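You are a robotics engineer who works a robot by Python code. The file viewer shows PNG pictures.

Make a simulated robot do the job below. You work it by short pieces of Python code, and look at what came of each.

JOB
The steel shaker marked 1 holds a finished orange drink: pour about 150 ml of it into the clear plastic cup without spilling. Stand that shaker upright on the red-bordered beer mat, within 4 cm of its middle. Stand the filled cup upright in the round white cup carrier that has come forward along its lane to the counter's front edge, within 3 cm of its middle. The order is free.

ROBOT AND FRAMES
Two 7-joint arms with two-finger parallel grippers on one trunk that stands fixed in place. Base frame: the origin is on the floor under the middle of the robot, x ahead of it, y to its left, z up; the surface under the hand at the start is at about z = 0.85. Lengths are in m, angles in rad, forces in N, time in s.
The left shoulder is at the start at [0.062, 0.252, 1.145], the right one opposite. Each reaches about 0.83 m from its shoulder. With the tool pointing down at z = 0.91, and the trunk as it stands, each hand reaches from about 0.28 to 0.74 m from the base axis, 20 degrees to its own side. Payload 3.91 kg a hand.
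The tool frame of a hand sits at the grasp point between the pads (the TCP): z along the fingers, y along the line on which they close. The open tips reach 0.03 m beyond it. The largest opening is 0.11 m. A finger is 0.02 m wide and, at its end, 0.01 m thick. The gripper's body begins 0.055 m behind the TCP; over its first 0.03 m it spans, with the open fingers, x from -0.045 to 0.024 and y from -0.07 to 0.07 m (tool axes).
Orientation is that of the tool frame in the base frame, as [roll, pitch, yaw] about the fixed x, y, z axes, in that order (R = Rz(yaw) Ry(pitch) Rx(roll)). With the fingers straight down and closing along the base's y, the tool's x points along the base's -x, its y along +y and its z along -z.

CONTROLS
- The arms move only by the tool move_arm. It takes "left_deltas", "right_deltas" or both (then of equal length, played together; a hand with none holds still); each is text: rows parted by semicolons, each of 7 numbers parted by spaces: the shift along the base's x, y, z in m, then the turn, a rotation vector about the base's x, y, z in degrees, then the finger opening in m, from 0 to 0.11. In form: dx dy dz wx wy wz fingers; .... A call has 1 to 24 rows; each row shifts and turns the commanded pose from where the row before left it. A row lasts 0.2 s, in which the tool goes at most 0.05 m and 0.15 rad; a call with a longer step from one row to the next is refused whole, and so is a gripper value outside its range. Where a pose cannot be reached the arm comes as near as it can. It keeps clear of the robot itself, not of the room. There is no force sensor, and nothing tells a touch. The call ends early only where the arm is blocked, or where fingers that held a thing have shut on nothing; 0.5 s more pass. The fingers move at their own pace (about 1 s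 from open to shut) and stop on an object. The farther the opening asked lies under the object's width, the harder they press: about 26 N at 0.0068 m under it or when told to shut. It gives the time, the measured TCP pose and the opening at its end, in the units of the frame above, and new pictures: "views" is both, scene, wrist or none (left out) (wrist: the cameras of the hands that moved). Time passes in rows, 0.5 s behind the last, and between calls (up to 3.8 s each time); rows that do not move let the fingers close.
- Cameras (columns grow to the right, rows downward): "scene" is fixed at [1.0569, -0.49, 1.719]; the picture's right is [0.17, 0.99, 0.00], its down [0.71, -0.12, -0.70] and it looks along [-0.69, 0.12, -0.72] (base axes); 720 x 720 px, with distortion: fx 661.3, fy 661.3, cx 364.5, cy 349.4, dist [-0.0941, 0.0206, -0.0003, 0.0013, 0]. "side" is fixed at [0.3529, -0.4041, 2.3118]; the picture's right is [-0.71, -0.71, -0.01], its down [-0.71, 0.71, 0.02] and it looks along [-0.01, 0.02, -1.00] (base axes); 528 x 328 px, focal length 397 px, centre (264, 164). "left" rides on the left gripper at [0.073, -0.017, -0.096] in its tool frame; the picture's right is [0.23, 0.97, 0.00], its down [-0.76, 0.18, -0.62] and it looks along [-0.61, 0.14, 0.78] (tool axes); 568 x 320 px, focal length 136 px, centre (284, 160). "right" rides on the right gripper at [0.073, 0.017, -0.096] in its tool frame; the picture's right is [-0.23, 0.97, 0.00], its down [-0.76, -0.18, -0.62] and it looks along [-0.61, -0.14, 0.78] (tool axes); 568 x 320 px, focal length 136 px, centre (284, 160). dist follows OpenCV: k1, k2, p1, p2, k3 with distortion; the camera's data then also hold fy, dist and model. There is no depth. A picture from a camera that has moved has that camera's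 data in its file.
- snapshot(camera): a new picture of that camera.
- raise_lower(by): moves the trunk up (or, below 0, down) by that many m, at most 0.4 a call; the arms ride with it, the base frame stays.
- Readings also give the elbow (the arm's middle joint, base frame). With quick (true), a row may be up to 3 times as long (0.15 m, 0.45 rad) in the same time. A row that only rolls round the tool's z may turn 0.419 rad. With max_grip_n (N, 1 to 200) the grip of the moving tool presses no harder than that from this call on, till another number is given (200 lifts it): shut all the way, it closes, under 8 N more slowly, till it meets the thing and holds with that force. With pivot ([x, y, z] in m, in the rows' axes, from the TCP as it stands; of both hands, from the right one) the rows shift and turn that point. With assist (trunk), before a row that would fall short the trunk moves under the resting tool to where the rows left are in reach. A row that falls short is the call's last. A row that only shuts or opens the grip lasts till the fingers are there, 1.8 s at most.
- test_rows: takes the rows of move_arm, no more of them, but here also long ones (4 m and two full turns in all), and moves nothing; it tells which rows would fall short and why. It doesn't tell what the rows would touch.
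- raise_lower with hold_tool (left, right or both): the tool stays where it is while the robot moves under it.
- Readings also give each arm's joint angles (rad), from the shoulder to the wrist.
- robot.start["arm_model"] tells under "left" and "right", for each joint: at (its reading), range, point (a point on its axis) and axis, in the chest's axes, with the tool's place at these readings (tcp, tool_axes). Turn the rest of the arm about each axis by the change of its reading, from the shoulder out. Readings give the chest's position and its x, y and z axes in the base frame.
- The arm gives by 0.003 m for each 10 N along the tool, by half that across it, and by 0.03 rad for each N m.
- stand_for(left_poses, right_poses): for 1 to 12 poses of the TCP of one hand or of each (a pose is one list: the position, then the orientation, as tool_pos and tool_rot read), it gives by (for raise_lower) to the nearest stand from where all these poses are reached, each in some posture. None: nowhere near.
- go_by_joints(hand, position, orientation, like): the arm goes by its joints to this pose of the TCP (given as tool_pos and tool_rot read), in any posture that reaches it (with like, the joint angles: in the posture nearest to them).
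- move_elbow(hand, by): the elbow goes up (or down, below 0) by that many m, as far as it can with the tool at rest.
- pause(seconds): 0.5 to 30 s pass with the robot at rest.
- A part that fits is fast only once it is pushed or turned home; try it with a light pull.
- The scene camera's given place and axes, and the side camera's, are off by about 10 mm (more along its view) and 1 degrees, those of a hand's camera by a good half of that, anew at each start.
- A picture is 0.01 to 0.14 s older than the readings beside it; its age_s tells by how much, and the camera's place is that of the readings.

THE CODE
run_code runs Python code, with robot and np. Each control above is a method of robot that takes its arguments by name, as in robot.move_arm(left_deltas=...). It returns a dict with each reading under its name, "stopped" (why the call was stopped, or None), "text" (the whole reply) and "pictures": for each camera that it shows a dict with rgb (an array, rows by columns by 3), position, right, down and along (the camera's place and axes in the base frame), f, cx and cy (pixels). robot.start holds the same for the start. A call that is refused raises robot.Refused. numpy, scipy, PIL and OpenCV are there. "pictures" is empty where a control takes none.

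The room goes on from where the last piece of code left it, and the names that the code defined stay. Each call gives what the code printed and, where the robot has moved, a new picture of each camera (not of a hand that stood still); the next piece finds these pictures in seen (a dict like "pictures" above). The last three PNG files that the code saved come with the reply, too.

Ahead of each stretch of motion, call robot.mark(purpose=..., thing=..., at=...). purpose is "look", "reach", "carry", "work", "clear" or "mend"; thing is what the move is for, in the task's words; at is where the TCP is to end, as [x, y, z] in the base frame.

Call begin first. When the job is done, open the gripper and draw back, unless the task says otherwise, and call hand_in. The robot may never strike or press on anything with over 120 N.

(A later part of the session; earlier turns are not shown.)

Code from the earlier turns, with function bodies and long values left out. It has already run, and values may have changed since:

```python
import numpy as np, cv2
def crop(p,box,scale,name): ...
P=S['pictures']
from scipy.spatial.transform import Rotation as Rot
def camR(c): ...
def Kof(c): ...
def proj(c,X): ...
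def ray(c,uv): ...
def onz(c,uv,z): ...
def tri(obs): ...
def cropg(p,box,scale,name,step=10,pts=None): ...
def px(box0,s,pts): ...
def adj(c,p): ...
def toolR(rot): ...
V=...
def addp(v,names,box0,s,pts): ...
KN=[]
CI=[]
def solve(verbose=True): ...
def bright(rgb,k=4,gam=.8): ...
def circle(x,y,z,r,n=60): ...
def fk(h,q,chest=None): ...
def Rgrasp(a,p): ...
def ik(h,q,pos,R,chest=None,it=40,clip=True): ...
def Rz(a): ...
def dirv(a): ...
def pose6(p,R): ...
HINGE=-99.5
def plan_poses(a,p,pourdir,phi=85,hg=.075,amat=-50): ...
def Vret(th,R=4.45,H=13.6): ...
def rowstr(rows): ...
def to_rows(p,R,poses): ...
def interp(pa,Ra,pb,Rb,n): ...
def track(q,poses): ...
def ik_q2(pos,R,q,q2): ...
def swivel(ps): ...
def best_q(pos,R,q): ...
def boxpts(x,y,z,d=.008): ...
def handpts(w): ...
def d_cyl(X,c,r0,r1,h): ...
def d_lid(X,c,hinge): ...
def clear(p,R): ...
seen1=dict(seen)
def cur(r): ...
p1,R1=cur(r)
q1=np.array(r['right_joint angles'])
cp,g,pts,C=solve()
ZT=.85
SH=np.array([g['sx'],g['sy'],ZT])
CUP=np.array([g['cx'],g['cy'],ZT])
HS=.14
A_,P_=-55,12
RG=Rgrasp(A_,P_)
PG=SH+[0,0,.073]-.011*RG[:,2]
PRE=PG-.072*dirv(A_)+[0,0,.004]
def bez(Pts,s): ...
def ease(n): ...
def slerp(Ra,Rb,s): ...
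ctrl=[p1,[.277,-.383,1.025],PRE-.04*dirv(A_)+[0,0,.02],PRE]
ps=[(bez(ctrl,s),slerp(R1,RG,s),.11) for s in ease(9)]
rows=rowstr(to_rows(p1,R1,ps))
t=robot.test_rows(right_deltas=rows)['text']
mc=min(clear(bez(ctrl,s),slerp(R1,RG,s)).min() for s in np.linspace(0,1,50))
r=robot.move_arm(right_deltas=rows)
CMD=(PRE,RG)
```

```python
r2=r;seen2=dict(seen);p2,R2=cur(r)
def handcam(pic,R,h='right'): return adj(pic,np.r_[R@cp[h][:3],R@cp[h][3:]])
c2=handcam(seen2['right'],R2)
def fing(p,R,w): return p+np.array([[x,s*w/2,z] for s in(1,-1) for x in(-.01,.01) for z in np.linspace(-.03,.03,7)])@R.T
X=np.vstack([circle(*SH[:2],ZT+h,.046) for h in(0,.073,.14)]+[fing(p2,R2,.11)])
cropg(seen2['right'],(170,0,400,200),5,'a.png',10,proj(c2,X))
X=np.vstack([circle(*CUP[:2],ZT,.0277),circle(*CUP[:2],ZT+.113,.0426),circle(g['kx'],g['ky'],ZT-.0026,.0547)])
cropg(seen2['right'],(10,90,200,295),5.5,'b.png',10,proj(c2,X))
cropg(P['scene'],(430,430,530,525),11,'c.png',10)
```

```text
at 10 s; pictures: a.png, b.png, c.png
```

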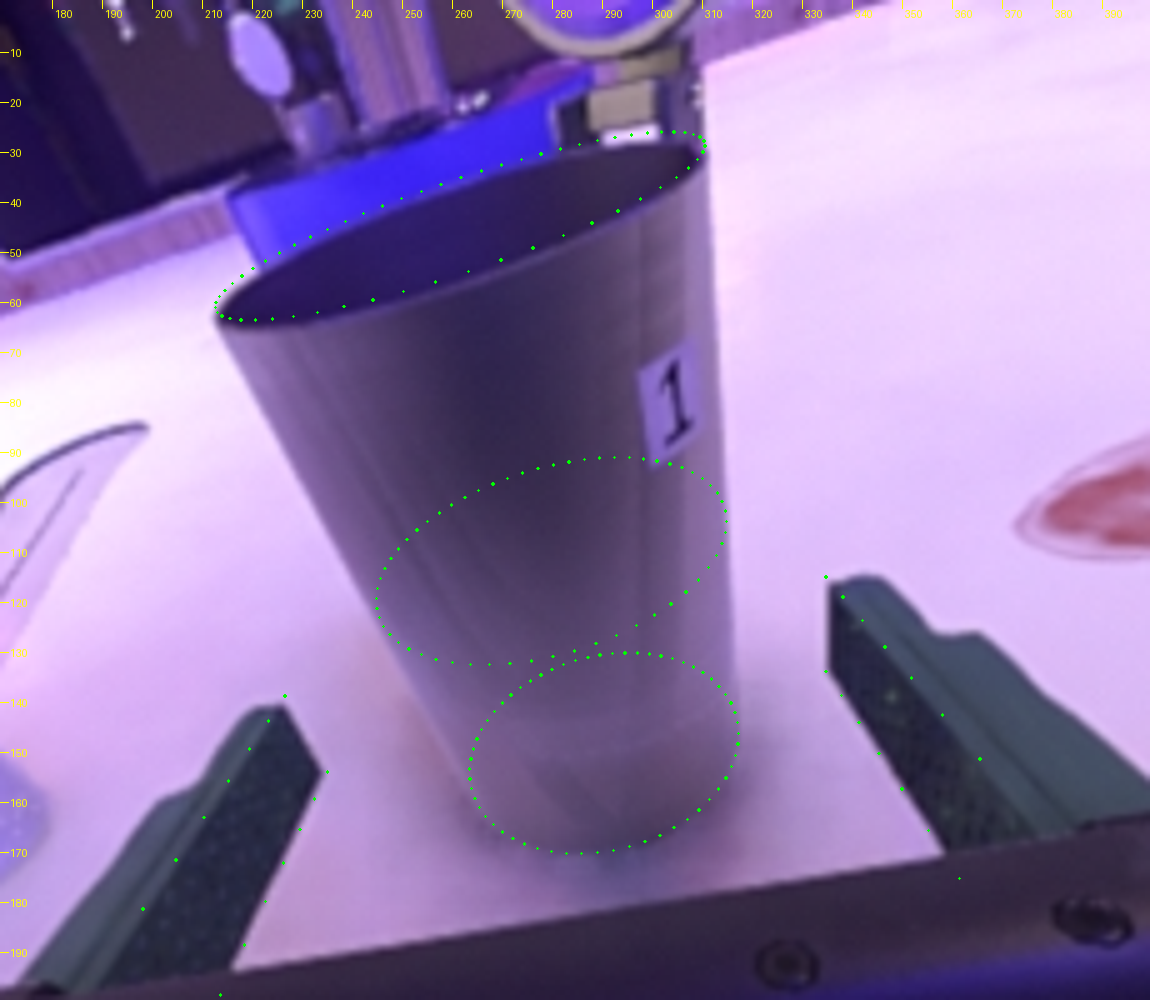

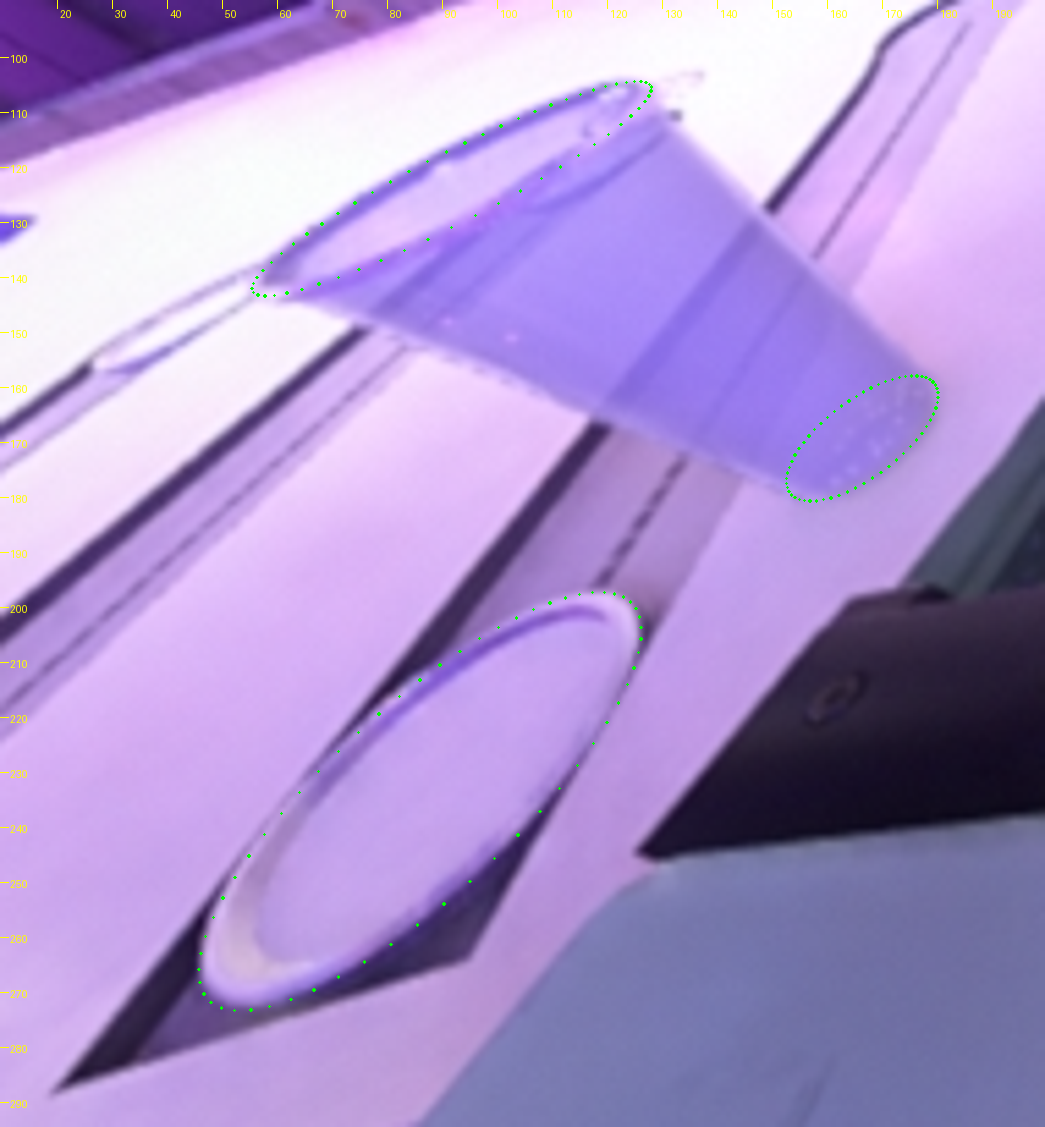

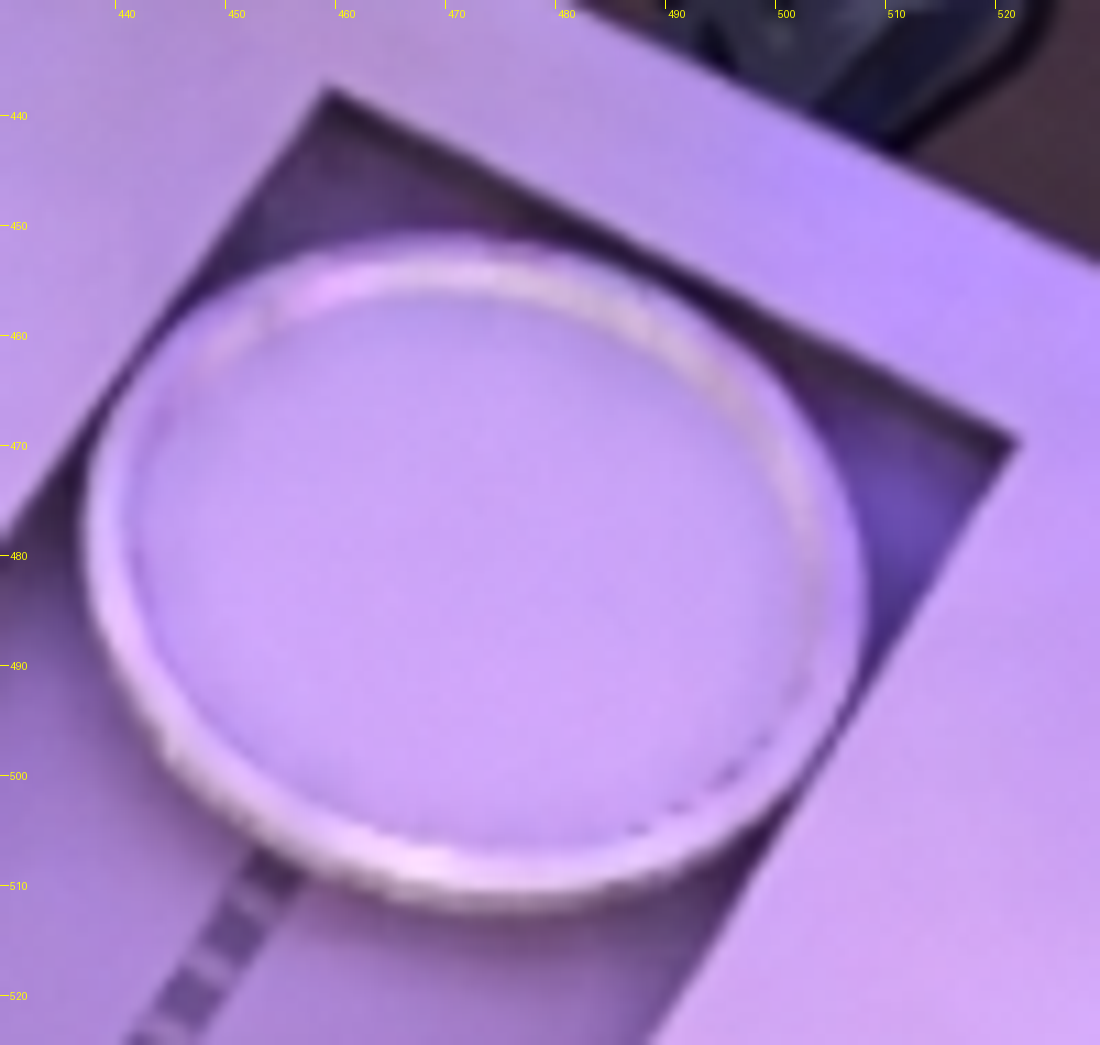

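```python
ps=[(PRE+(PG-PRE)*s,RG,.11) for s in ease(5)]+[(PG,RG,.11),(PG,RG,0.0)]
r=robot.move_arm(right_deltas=rowstr(to_rows(*CMD,ps)));print(r['text']);CMD=(PG,RG);print(PG)
```

```text
time: 12.4
left_tool_pos: [0.3649, -0.0264, 1.3014]
left_tool_rot: [3.14, 0.0, -3.14]
left_width: 0.1101
left_joint angles: [2.203, 0.131, -1.436, 1.499, 2.044, -1.782, 1.454]
left_elbow: [0.3044, 0.2637, 1.4112]
right_tool_pos: [0.3027, -0.482, 0.9252]
right_tool_rot: [-3.108, -1.361, -0.994]
right_width: 0.0933
right_joint angles: [-0.264, 0.84, -0.298, 2.168, -0.794, -1.553, -1.424]
right_elbow: [-0.0573, -0.4926, 1.0331]
right joints allow a turn about the tool's z of: [3.665, -1.92]
trunk travel left (down, up): [-0.508, 0.006]
chest position: [-0.0104, 0.0003, 1.2575]
chest axes: [[0.9886, 0.0, -0.1506], [0.0, 1.0, 0.0], [0.1506, 0.0, 0.9886]]
[ 0.30374544 -0.48364367  0.92528703]
at 12 s; pictures: scene, right, side
```

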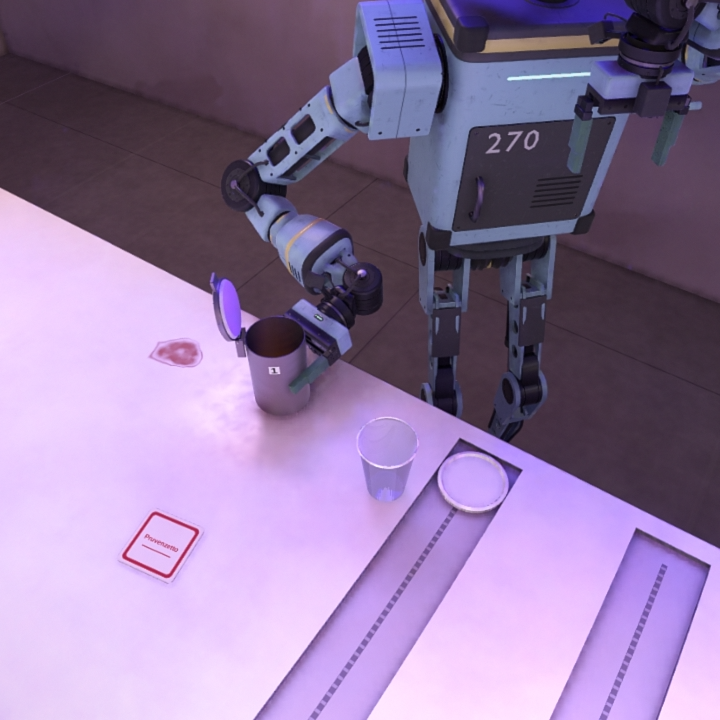

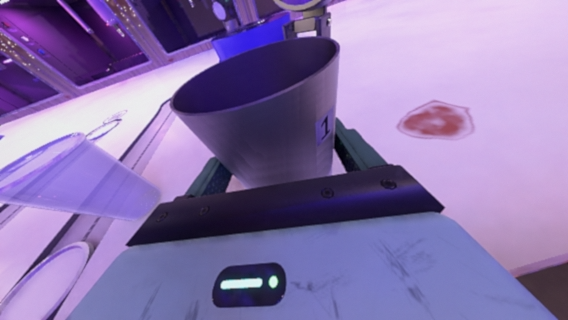

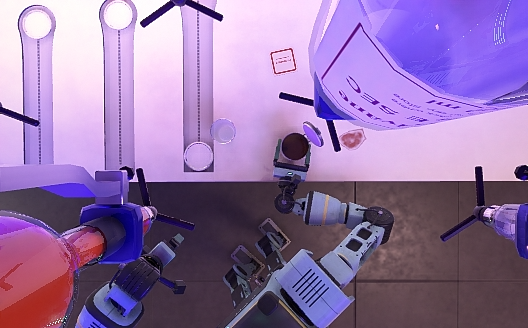

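```python
r3=r;seen3=dict(seen);p3,R3=cur(r);q3=np.array(r['right_joint angles'])
PD=30;LIPDIR=HINGE+86;RO=.047
LIP=RO*dirv(LIPDIR)+[0,0,HS-.001]   # in the shaker's frame (origin: middle of its foot)
OFF=PG-SH
def Qof(th,yaw): return Rz(yaw)@Rot.from_rotvec(np.radians(th)*dirv(LIPDIR+90)).as_matrix()
def lip_at(th): return CUP-.014*dirv(PD)+[0,0,.1135+.015+.029/np.tan(np.radians(th))]
def pose_lip(L,th,yaw=PD-LIPDIR):
    Q=Qof(th,yaw);return L+Q@(OFF-LIP),Q@RG
SP=np.vstack([circle(0,0,h,RO,48) for h in np.linspace(0,HS,29)])
t_=np.linspace(0,2*np.pi,40);up=np.array([0,0,np.cos(.25)])+dirv(HINGE)*np.sin(.25)
LP=.066*dirv(HINGE)+[0,0,.203]+.052*(np.outer(np.cos(t_),up)+np.outer(np.sin(t_),dirv(HINGE+90)))
HP2=handpts(.093)
def shaker_world(p,R):
    Q=R@RG.T;return p-Q@OFF,Q
def clear2(p,R):
    o,Q=shaker_world(p,R);X=o+SP@Q.T;Y=o+LP@Q.T;H=p+HP2@R.T
    f=lambda Z:d_cyl(Z,CUP,.028,.044,.114).min()
    return np.array([f(X),f(Y),f(H),X[:,2].min()-ZT,H[:,2].min()-ZT])
L0=SH+LIP;L1=lip_at(60)
ctrl=[L0,L0+[0,0,.06],L1-.06*dirv(PD)+[0,0,.035],L1]
def sm(s,a,b): 
    x=np.clip((s-a)/(b-a),0,1);return x*x*(3-2*x)
carry=[];ths=[]
for s in ease(24):
    th=60*np.clip((s-.15)/.85,0,1)**1.35;ths.append(th)
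    carry.append((*pose_lip(bez(ctrl,s),th,(PD-LIPDIR)*sm(s,.06,.9)),0.))
for th,(p,R,w),(q,e,el,wr) in zip(ths,carry,track(q3,carry)): print(round(th),p.round(3),clear2(p,R).round(3),q.round(2),el.round(2))
rows=to_rows(*CMD,carry);print(np.max([np.linalg.norm(x[:3]) for x in rows]),np.max([np.linalg.norm(x[3:6]) for x in rows]))
print(robot.test_rows(right_deltas=rowstr(rows))['text'])
ext=carry[1::2]+[(*pose_lip(lip_at(t),t),0.) for t in(65,70,75,80,85,90,95)]
print(robot.test_rows(right_deltas=rowstr(to_rows(*CMD,ext)))['text'])
print([clear2(p,R).round(3) for p,R,_ in ext[-7:]])
c3=handcam(seen3['right'],R3)
cropg(seen3['right'],(150,0,400,200),4.5,'a.png',10,proj(c3,np.vstack([circle(*SH[:2],ZT+.139,.047),circle(*SH[:2],ZT+.139,.045)])))
```

```text
0 [ 0.304 -0.484  0.928] [0.159 0.232 0.149 0.003 0.046] [-0.26  0.84 -0.3   2.17 -0.79 -1.56 -1.43] [-0.06 -0.49  1.03]
0 [ 0.304 -0.483  0.932] [0.159 0.233 0.148 0.007 0.05 ] [-0.26  0.85 -0.29  2.18 -0.78 -1.57 -1.44] [-0.06 -0.5   1.04]
0 [ 0.305 -0.482  0.937] [0.157 0.233 0.145 0.012 0.054] [-0.26  0.85 -0.29  2.19 -0.78 -1.57 -1.46] [-0.05 -0.5   1.04]
0 [ 0.307 -0.481  0.942] [0.155 0.232 0.142 0.017 0.059] [-0.26  0.85 -0.29  2.21 -0.77 -1.58 -1.47] [-0.05 -0.5   1.04]
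0 [ 0.309 -0.478  0.947] [0.152 0.229 0.138 0.021 0.064] [-0.26  0.86 -0.28  2.22 -0.76 -1.57 -1.48] [-0.05 -0.5   1.04]
1 [ 0.312 -0.476  0.952] [0.148 0.225 0.133 0.026 0.07 ] [-0.26  0.88 -0.28  2.25 -0.74 -1.57 -1.5 ] [-0.05 -0.5   1.04]
3 [ 0.314 -0.472  0.958] [0.143 0.218 0.128 0.03  0.076] [-0.27  0.91 -0.27  2.28 -0.69 -1.55 -1.53] [-0.05 -0.51  1.05]
5 [ 0.317 -0.468  0.964] [0.138 0.209 0.121 0.034 0.082] [-0.28  0.95 -0.25  2.31 -0.63 -1.54 -1.57] [-0.05 -0.52  1.06]
8 [ 0.322 -0.464  0.97 ] [0.131 0.199 0.114 0.037 0.087] [-0.28  0.99 -0.24  2.34 -0.57 -1.51 -1.61] [-0.04 -0.53  1.07]
11 [ 0.327 -0.459  0.975] [0.124 0.186 0.107 0.04  0.093] [-0.29  1.04 -0.22  2.37 -0.48 -1.49 -1.65] [-0.04 -0.54  1.09]
14 [ 0.333 -0.455  0.98 ] [0.115 0.171 0.1   0.043 0.098] [-0.3   1.1  -0.2   2.39 -0.39 -1.45 -1.7 ] [-0.03 -0.55  1.1 ]
18 [ 0.34  -0.45   0.984] [0.106 0.156 0.092 0.046 0.1  ] [-0.29  1.16 -0.18  2.41 -0.29 -1.41 -1.75] [-0.02 -0.56  1.12]
22 [ 0.349 -0.446  0.988] [0.095 0.14  0.085 0.048 0.101] [-0.26  1.22 -0.17  2.41 -0.19 -1.38 -1.81] [-0.01 -0.56  1.13]
26 [ 0.358 -0.442  0.992] [0.084 0.125 0.077 0.05  0.101] [-0.21  1.27 -0.18  2.41 -0.09 -1.35 -1.9 ] [-0.   -0.57  1.15]
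30 [ 0.368 -0.437  0.996] [0.072 0.111 0.07  0.053 0.101] [-0.13  1.29 -0.22  2.39  0.02 -1.33 -2.  ] [ 0.01 -0.57  1.15]
35 [ 0.379 -0.432  0.999] [0.061 0.098 0.063 0.055 0.101] [-0.02  1.28 -0.27  2.38  0.11 -1.34 -2.13] [ 0.02 -0.57  1.15]
39 [ 0.389 -0.428  1.001] [0.051 0.087 0.056 0.058 0.1  ] [ 0.1   1.24 -0.32  2.35  0.19 -1.37 -2.26] [ 0.03 -0.56  1.14]
43 [ 0.398 -0.423  1.003] [0.042 0.079 0.049 0.061 0.1  ] [ 0.21  1.2  -0.37  2.33  0.25 -1.43 -2.39] [ 0.04 -0.56  1.13]
47 [ 0.407 -0.417  1.005] [0.034 0.072 0.044 0.064 0.1  ] [ 0.31  1.15 -0.42  2.3   0.29 -1.51 -2.49] [ 0.06 -0.55  1.11]
50 [ 0.414 -0.412  1.007] [0.027 0.066 0.039 0.067 0.1  ] [ 0.39  1.09 -0.46  2.27  0.31 -1.58 -2.57] [ 0.08 -0.54  1.1 ]
53 [ 0.421 -0.408  1.009] [0.021 0.061 0.034 0.069 0.1  ] [ 0.47  1.05 -0.5   2.24  0.32 -1.66 -2.63] [ 0.09 -0.53  1.09]
56 [ 0.426 -0.404  1.01 ] [0.017 0.057 0.031 0.072 0.1  ] [ 0.53  1.01 -0.53  2.21  0.33 -1.72 -2.68] [ 0.1  -0.53  1.09]
58 [ 0.43  -0.402  1.01 ] [0.014 0.054 0.028 0.074 0.1  ] [ 0.57  0.98 -0.55  2.19  0.33 -1.76 -2.72] [ 0.11 -0.52  1.09]
60 [ 0.434 -0.4    1.011] [0.012 0.051 0.026 0.076 0.1  ] [ 0.6   0.96 -0.57  2.17  0.33 -1.79 -2.75] [ 0.12 -0.52  1.08]
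0.011653522871554824 5.7815464730828054
every row is in reach
every row is in reach
[array([0.013, 0.046, 0.028, 0.083, 0.103]), array([0.013, 0.04 , 0.03 , 0.092, 0.106]), array([0.014, 0.035, 0.032, 0.1  , 0.11 ]), array([0.014, 0.03 , 0.034, 0.109, 0.114]), array([0.015, 0.025, 0.035, 0.119, 0.117]), array([0.015, 0.021, 0.036, 0.129, 0.119]), array([0.012, 0.018, 0.037, 0.126, 0.122])]
at 12 s; pictures: scene, side, a.png
```

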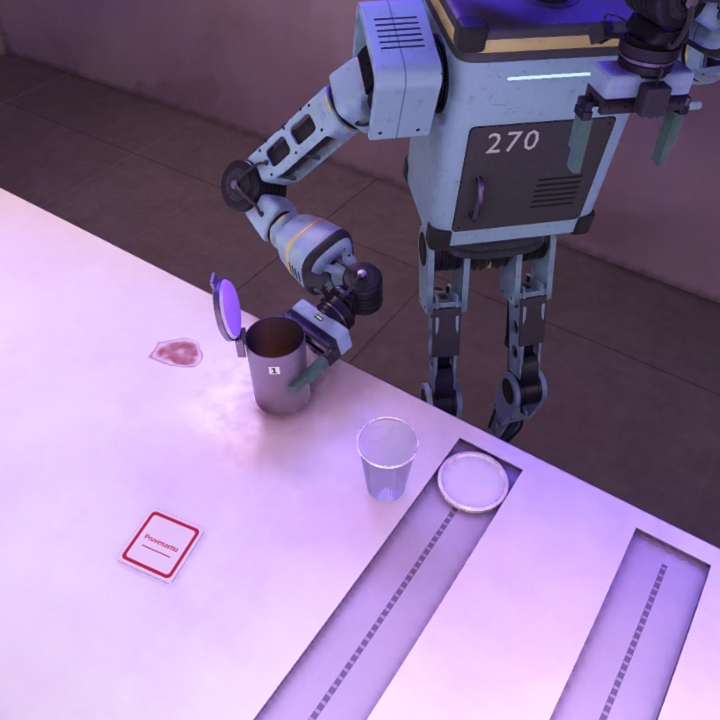

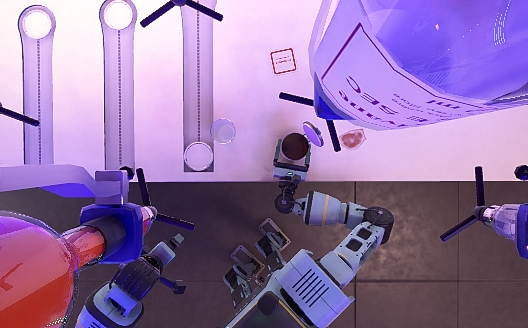

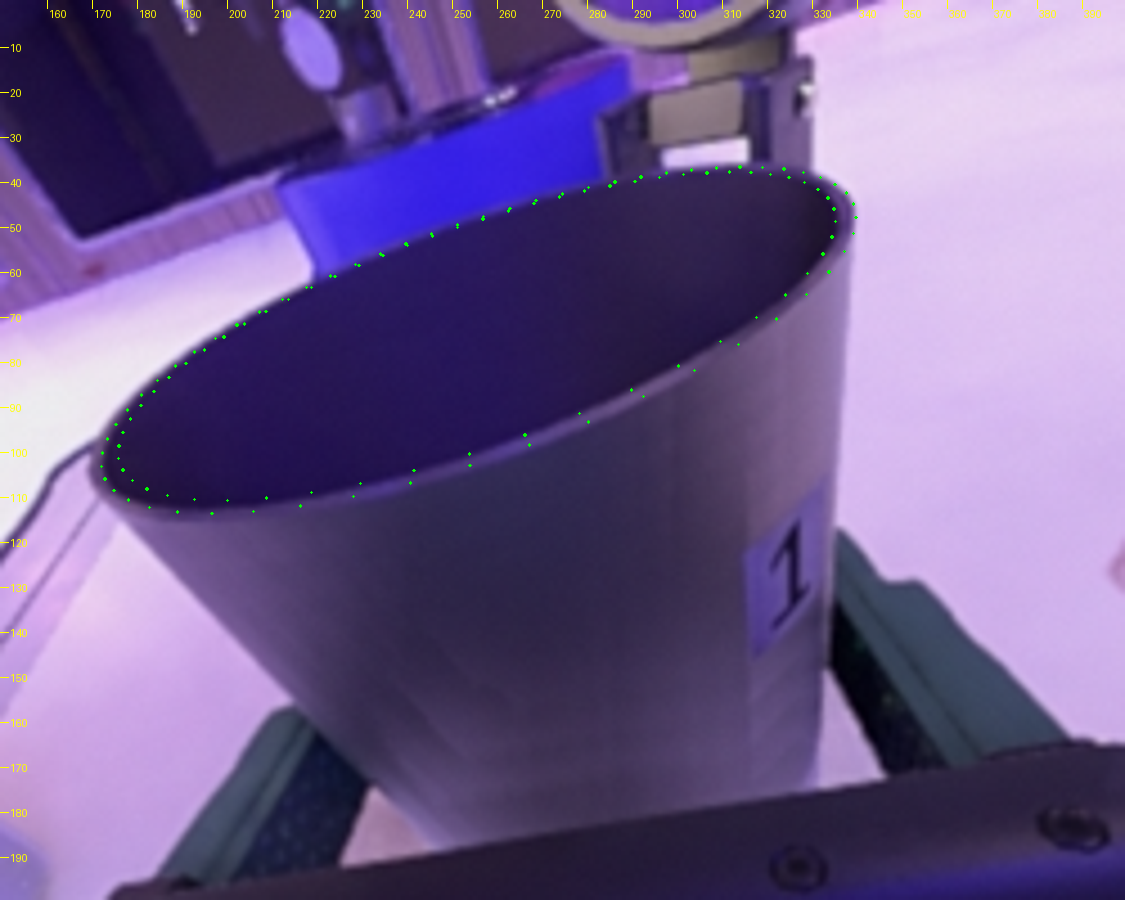

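```python
def carry_pose(s):
    th=60*np.clip((s-.15)/.85,0,1)**1.35
    return pose_lip(bez(ctrl,s),th,(PD-LIPDIR)*sm(s,.06,.9))
ps=[(*carry_pose(s*.87),0.) for s in ease(17)]
robot.mark(purpose='carry',thing='steel shaker marked 1',at=[float(v) for v in ps[-1][0]])
r=robot.move_arm(right_deltas=rowstr(to_rows(*CMD,ps)));print(r['text']);CMD=ps[-1][:2]
def report(r):
    p,R=cur(r);o,Q=shaker_world(p,R);ax=Q[:,2]
    d=np.array([0,0,-1.]);d-=ax*(d@ax);d/=np.linalg.norm(d);lip=o+ax*.139+RO*d
    print('err',(p-CMD[0]).round(4),np.degrees(Rot.from_matrix(R@CMD[1].T).as_rotvec()).round(2),'tilt',np.degrees(np.arccos(ax[2])).round(2),'dir',np.degrees(np.arctan2(ax[1],ax[0])).round(1),'lip-cup',(lip-CUP-[0,0,.1135]).round(4),'clear',clear2(p,R).round(3))
report(r)
```

```text
time: 16.1
left_tool_pos: [0.3654, -0.0266, 1.3013]
left_tool_rot: [3.14, 0.0, -3.14]
left_width: 0.1101
left_joint angles: [2.203, 0.131, -1.436, 1.499, 2.042, -1.782, 1.454]
left_elbow: [0.3044, 0.2637, 1.4112]
right_tool_pos: [0.4081, -0.4158, 1.0074]
right_tool_rot: [2.526, -0.572, 0.347]
right_width: 0.0933
right_joint angles: [0.346, 1.134, -0.428, 2.292, 0.314, -1.532, -2.515]
right_elbow: [0.0653, -0.5491, 1.1067]
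right joints allow a turn about the tool's z of: [3.665, -0.698]
trunk travel left (down, up): [-0.508, 0.006]
chest position: [-0.0104, -0.0002, 1.2589]
chest axes: [[0.9885, -0.0001, -0.1512], [0.0001, 1.0, 0.0002], [0.1512, -0.0002, 0.9885]]
err [-0.0016 -0.0003  0.0012] [ 0.43  0.02 -0.27] tilt 47.76 dir 29.2 lip-cup [-0.0358 -0.0233  0.0459] clear [0.033 0.071 0.043 0.066 0.102]
at 16 s; pictures: scene, right, side
```

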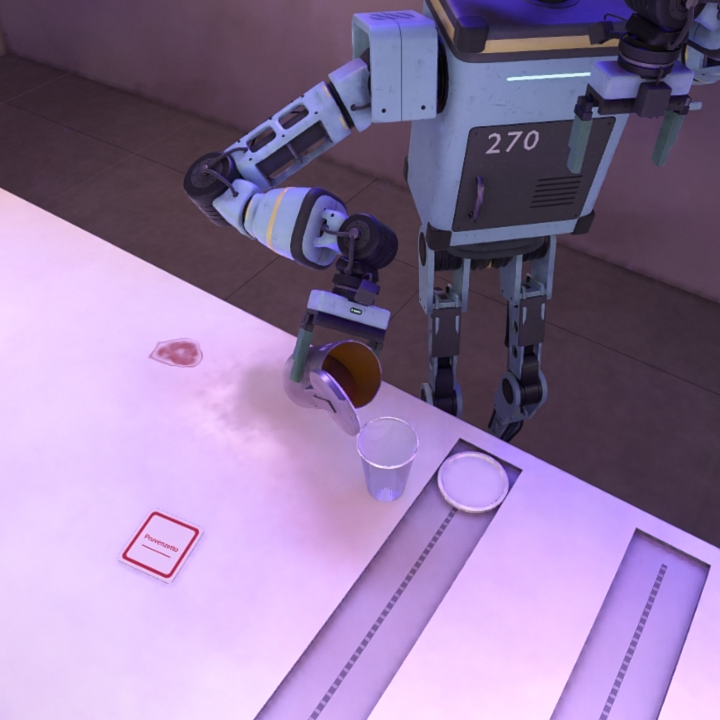

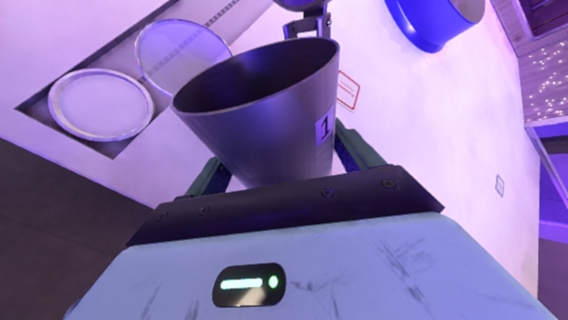

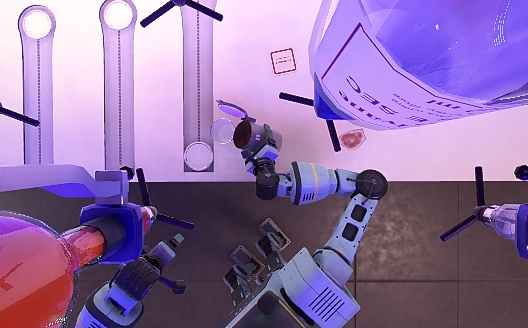

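```python
seen4=dict(seen);r4=r
p,R=cur(r);o,Q=shaker_world(p,R)
cropg(bright(seen['scene']['rgb'],2),(295,325,405,440),9,'a.png',10,proj(C['scene'],o+circle(0,0,.139,.047)@Q.T))
pp,RR=pose_lip(lip_at(80),80);o,Q=shaker_world(pp,RR)
X=np.vstack([o+circle(0,0,.139,.047)@Q.T,o+LP@Q.T,circle(*CUP[:2],ZT+.052,.034)])
cropg(P['scene'],(320,370,460,510),7,'b.png',10,proj(C['scene'],X))
sl=robot.snapshot(camera='left');cropg(sl['pictures']['left'],(40,0,300,180),4.5,'c.png',20)
```

```text
at 16 s; pictures: a.png, b.png, c.png
```

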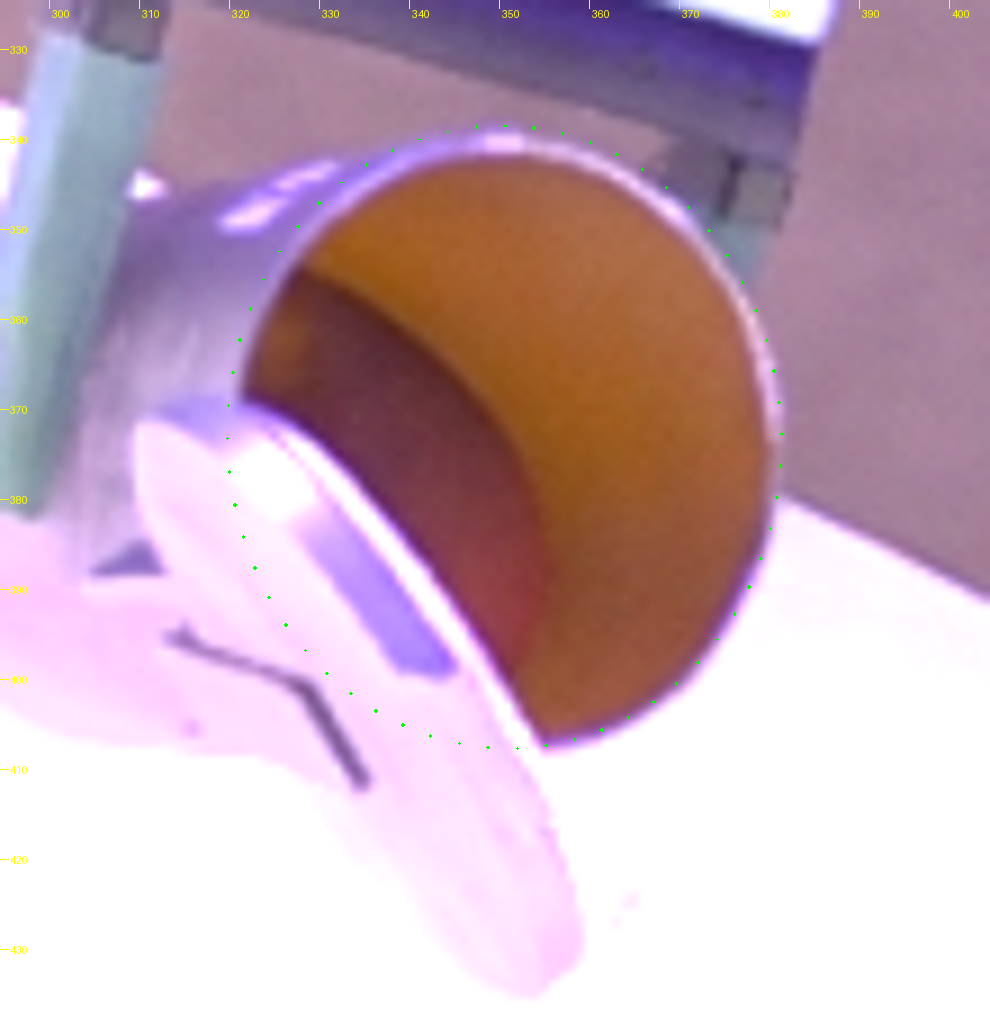

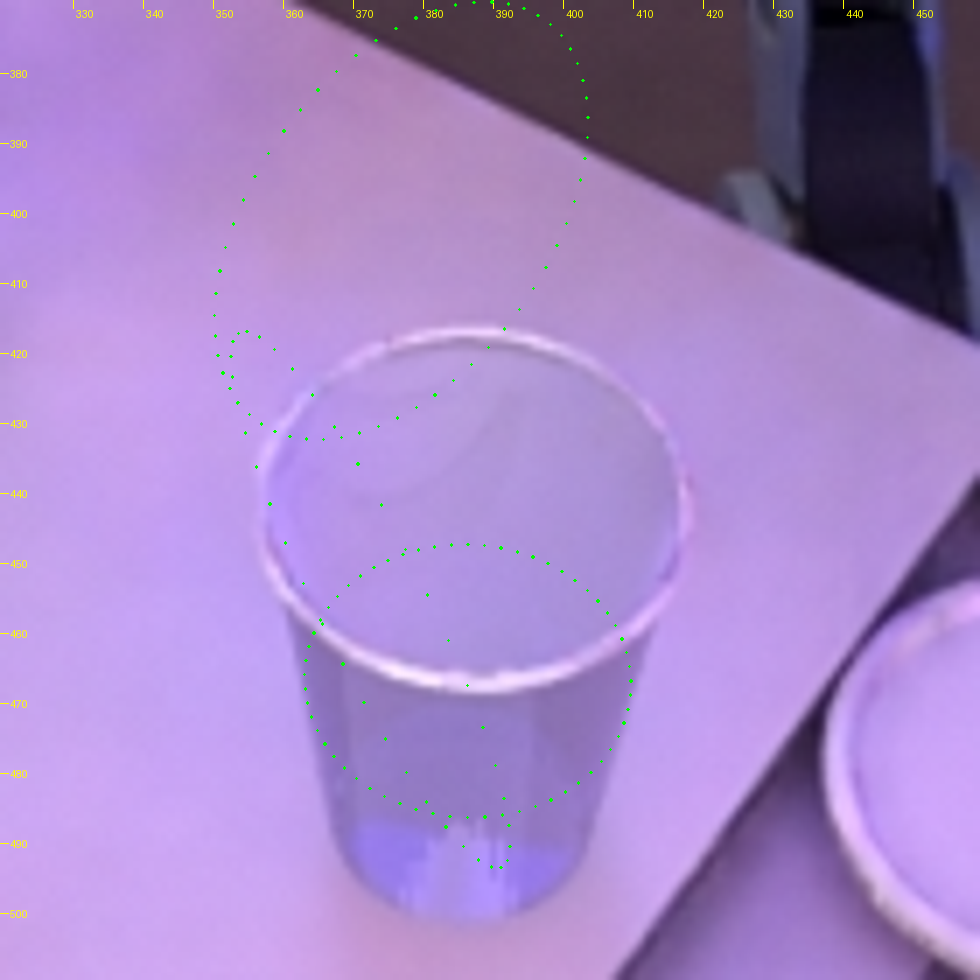

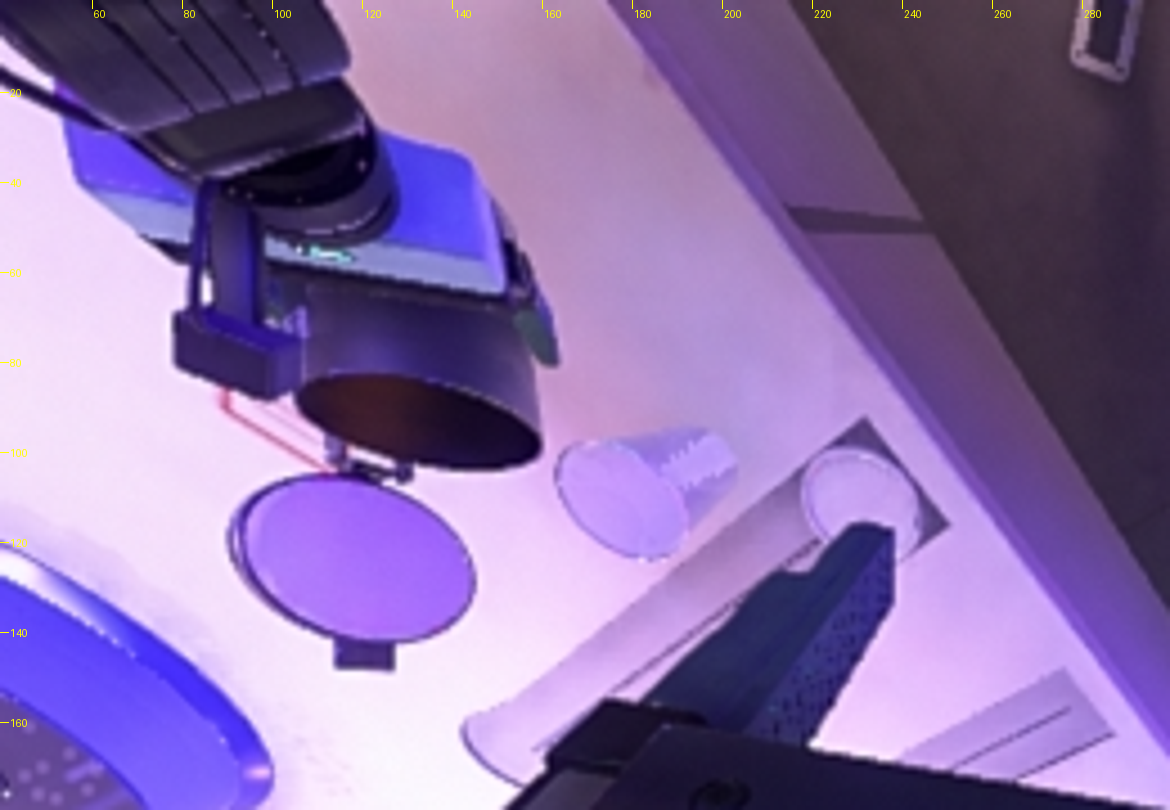

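```python
RI=.0455;HB=.003
def hit_cyl(c,uv,o,Q,Rr=RI):
    out=[]
    for d in ray(c,uv):
        a=Q.T@(c['position']-o);b=Q.T@d
        t=np.roots([b[:2]@b[:2],2*a[:2]@b[:2],a[:2]@a[:2]-Rr*Rr]).real.max();out.append(c['position']+t*d)
    return np.array(out)
def vol_shaker(z,o,Q):
    x=np.linspace(-RI,RI,301);X,Y=np.meshgrid(x,x);m=X*X+Y*Y<RI*RI
    h=(z-o[2]-Q[2,0]*X-Q[2,1]*Y)/Q[2,2]
    return (np.clip(h,HB,.139)-HB)[m].sum()*(x[1]-x[0])**2*1e6
p,R=cur(r);o,Q=shaker_world(p,R)
Z=hit_cyl(C['scene'],px((295,325),9,[(300,268),(400,315),(480,385),(535,475),(555,565),(530,645)]),o,Q)[:,2]
print(Z,[round(vol_shaker(z,o,Q)) for z in Z])
print({t:round(Vret(t,4.55,13.6)) for t in range(62,90,1)})
def cupr(h): return .0268+(.0412-.0268)*h/.1135
def cupvol(h,hb=.002): 
    a,b=cupr(hb),cupr(h);return np.pi*(h-hb)/3*(a*a+a*b+b*b)*1e6
print({h:round(cupvol(h/1000)) for h in (10,20,30,40,45,50,53,55,60,113)})
```

```text
[0.9611818  0.96841687 0.97111929 0.97210038 0.97345577 0.97367425] [116, 167, 188, 196, 207, 209]
{62: 342, 63: 324, 64: 307, 65: 291, 66: 274, 67: 258, 68: 241, 69: 226, 70: 210, 71: 195, 72: 180, 73: 166, 74: 152, 75: 138, 76: 125, 77: 112, 78: 100, 79: 88, 80: 76, 81: 66, 82: 55, 83: 45, 84: 36, 85: 28, 86: 20, 87: 13, 88: 7, 89: 3}
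{10: 19, 20: 45, 30: 73, 40: 104, 45: 120, 50: 137, 53: 148, 55: 155, 60: 173, 113: 411}
at 16 s; pictures: none, as the robot has not moved
```

```python
def path_pose(th):
    if th>=60: return pose_lip(lip_at(th),th)
    return carry_pose(.15+.85*(th/60)**(1/1.35))
th0=60*((.87-.15)/.85)**1.35
ps=[(*path_pose(th0+(67-th0)*s),0.) for s in ease(10)]
robot.mark(purpose='work',thing='pour the orange drink from shaker 1 into the clear plastic cup',at=[float(v) for v in path_pose(82)[0]])
r=robot.move_arm(right_deltas=rowstr(to_rows(*CMD,ps)));print(r['text']);CMD=ps[-1][:2];report(r);TH=67
```

```text
time: 18.6
left_tool_pos: [0.3654, -0.0267, 1.3008]
left_tool_rot: [3.14, 0.0, -3.14]
left_width: 0.1101
left_joint angles: [2.201, 0.131, -1.438, 1.499, 2.042, -1.782, 1.452]
left_elbow: [0.3042, 0.2657, 1.4137]
right_tool_pos: [0.4336, -0.3975, 1.0165]
right_tool_rot: [2.469, -0.24, 0.376]
right_width: 0.0934
right_joint angles: [0.822, 1.005, -0.798, 2.126, 0.454, -1.868, -2.712]
right_elbow: [0.1489, -0.5189, 1.1133]
right joints allow a turn about the tool's z of: [4.712, -0.349]
trunk travel left (down, up): [-0.508, 0.006]
chest position: [-0.0109, -0.0003, 1.2591]
chest axes: [[0.9887, 0.0, -0.1496], [0.0, 1.0, 0.0003], [0.1496, -0.0003, 0.9887]]
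err [-0.0021  0.0009 -0.0001] [ 0.31  0.2  -0.21] tilt 67.02 dir 29.6 lip-cup [-0.0141 -0.0065  0.0271] clear [0.014 0.042 0.031 0.086 0.104]
at 19 s; pictures: scene, right, side
```

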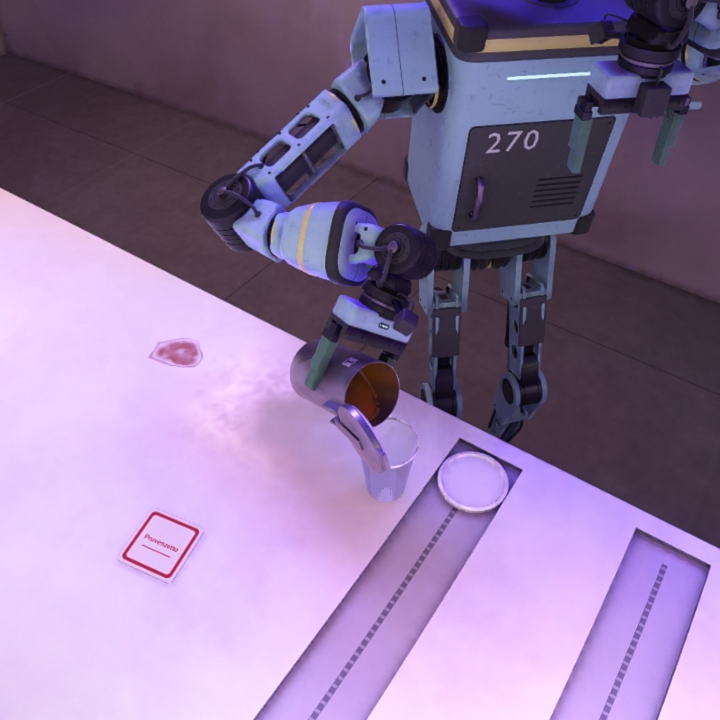

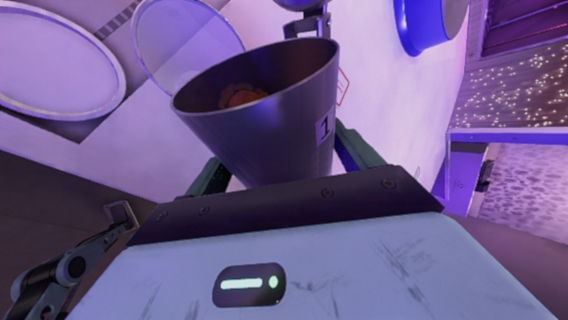

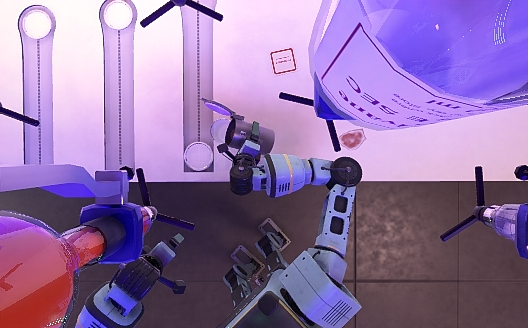

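```python
seen5=dict(seen);r5=r
p,R=cur(r);o,Q=shaker_world(p,R);c=handcam(seen['right'],R)
cropg(bright(seen['right']['rgb'],1.6),(120,0,350,130),5,'a.png',10,proj(c,np.vstack([circle(*CUP[:2],ZT+.113,.0426),o+circle(0,0,.139,.047)@Q.T,circle(*CUP[:2],ZT+.053,.0335)])))
cropg(bright(seen['scene']['rgb'],1.2),(320,350,450,510),7,'b.png',10)
```

```text
at 19 s; pictures: a.png, b.png
```

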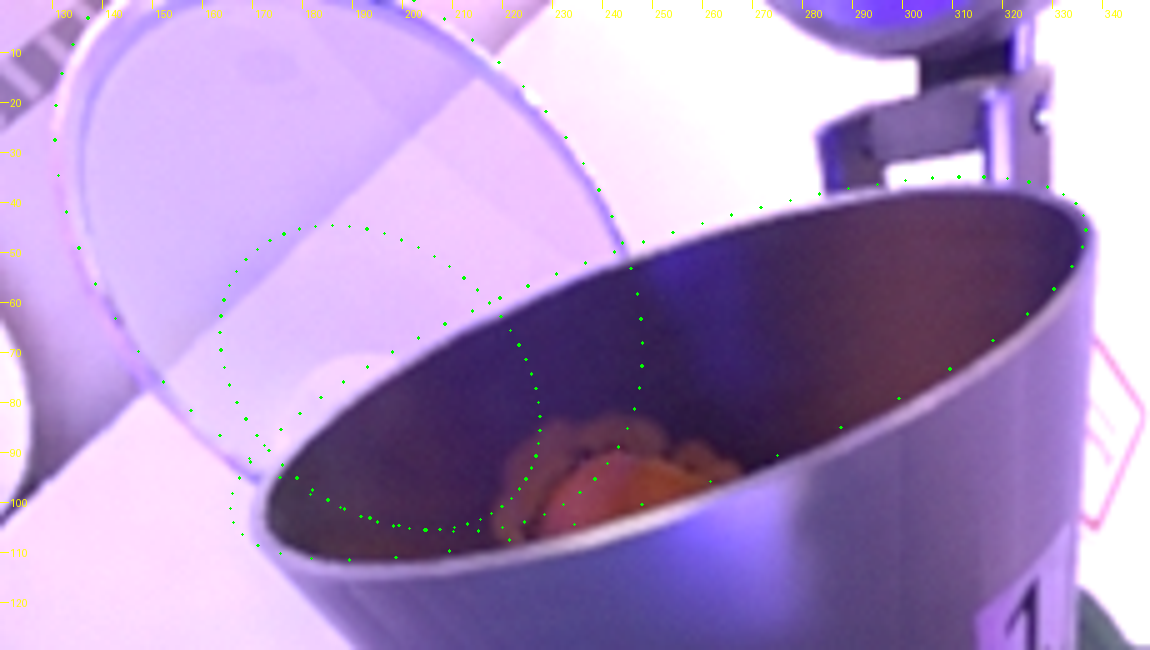

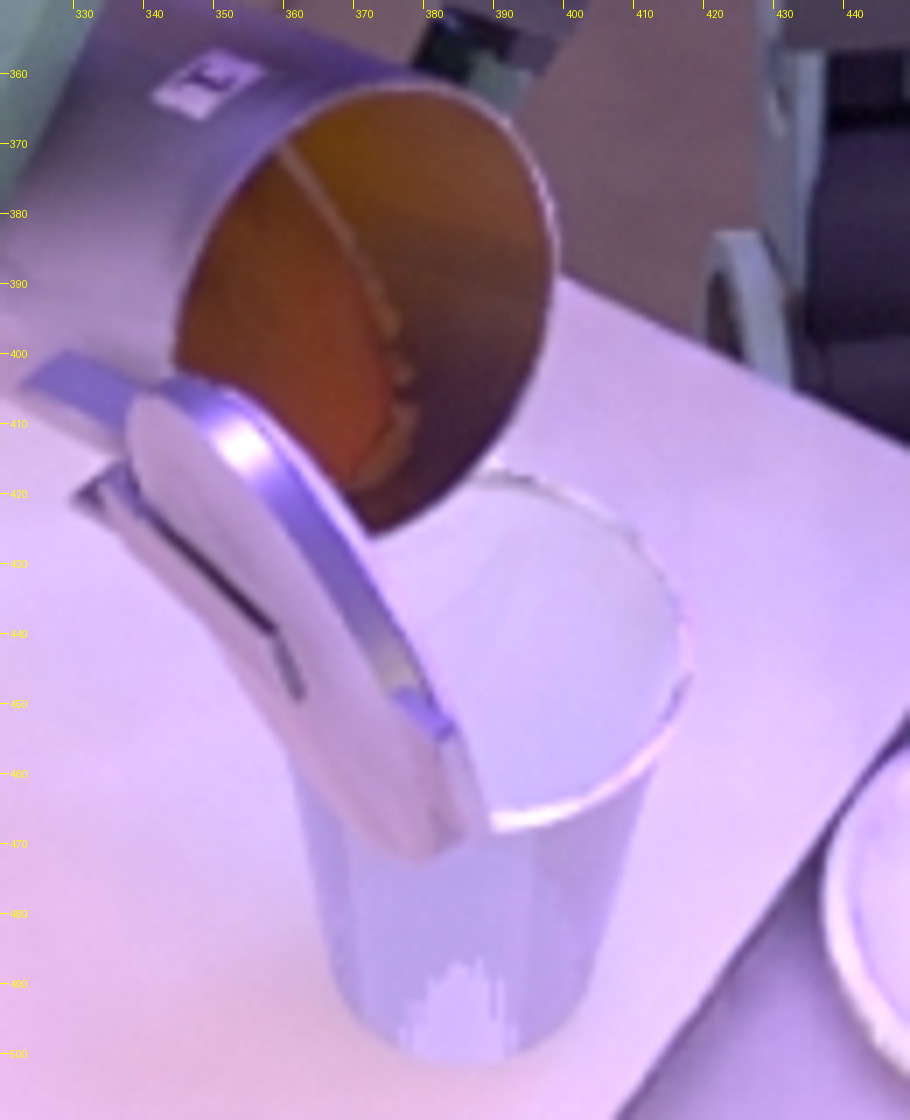

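```python
def shaker_meas(r):
    p,R=cur(r);Q=R@R3.T;return p+Q@(SH-p3),Q
o,Q=shaker_meas(r)
Z=hit_cyl(c,px((120,0),5,[(540,520),(570,475),(620,452),(670,458),(715,475)]),o,Q)[:,2]
print(Z,[round(vol_shaker(z,o,Q)) for z in Z])
Z=hit_cyl(C['scene'],px((320,350),7,[(280,160),(340,240),(380,330),(390,410),(365,470)]),o,Q)[:,2]
print(Z,[round(vol_shaker(z,o,Q)) for z in Z])
def tilt_to(th,n):
    global r,CMD,TH
    ps=[(*path_pose(TH+(th-TH)*s),0.) for s in np.arange(1,n+1)/n]
    rows=rowstr(to_rows(*CMD,ps));assert robot.test_rows(right_deltas=rows)['text'].startswith('every')
    r=robot.move_arm(right_deltas=rows,views='both');print(r['text']);CMD=ps[-1][:2];report(r);TH=th
tilt_to(77,16)
cropg(r['pictures']['right'],(120,0,350,130),5,'a.png',10)
cropg(r['pictures']['scene'],(320,350,450,510),7,'b.png',10)
```

```text
[0.97990683 0.98022743 0.98101657 0.98166452 0.98246566] [150, 153, 160, 166, 173]
[0.98263012 0.98264338 0.98163247 0.98124692 0.98168941] [174, 174, 165, 162, 166]
time: 22.9
left_tool_pos: [0.365, -0.0266, 1.3014]
left_tool_rot: [3.14, 0.0, -3.14]
left_width: 0.1101
left_joint angles: [2.201, 0.131, -1.438, 1.499, 2.042, -1.782, 1.452]
left_elbow: [0.3034, 0.264, 1.4129]
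right_tool_pos: [0.4397, -0.395, 1.0242]
right_tool_rot: [2.441, -0.072, 0.38]
right_width: 0.0934
right_joint angles: [1.311, 1.038, -1.342, 2.039, 0.7, -1.878, -2.609]
right_elbow: [0.188, -0.5231, 1.1825]
right joints allow a turn about the tool's z of: [5.76, -0.524]
trunk travel left (down, up): [-0.508, 0.006]
chest position: [-0.011, -0.0008, 1.2585]
chest axes: [[0.9888, 0.0, -0.1493], [0.0, 1.0, 0.0002], [0.1493, -0.0002, 0.9888]]
err [-0.001   0.0006 -0.0003] [ 0.25 -0.12 -0.28] tilt 76.77 dir 29.7 lip-cup [-0.0128 -0.0067  0.0217] clear [0.014 0.032 0.033 0.103 0.111]
at 23 s; pictures: scene, right, side, a.png, b.png
```

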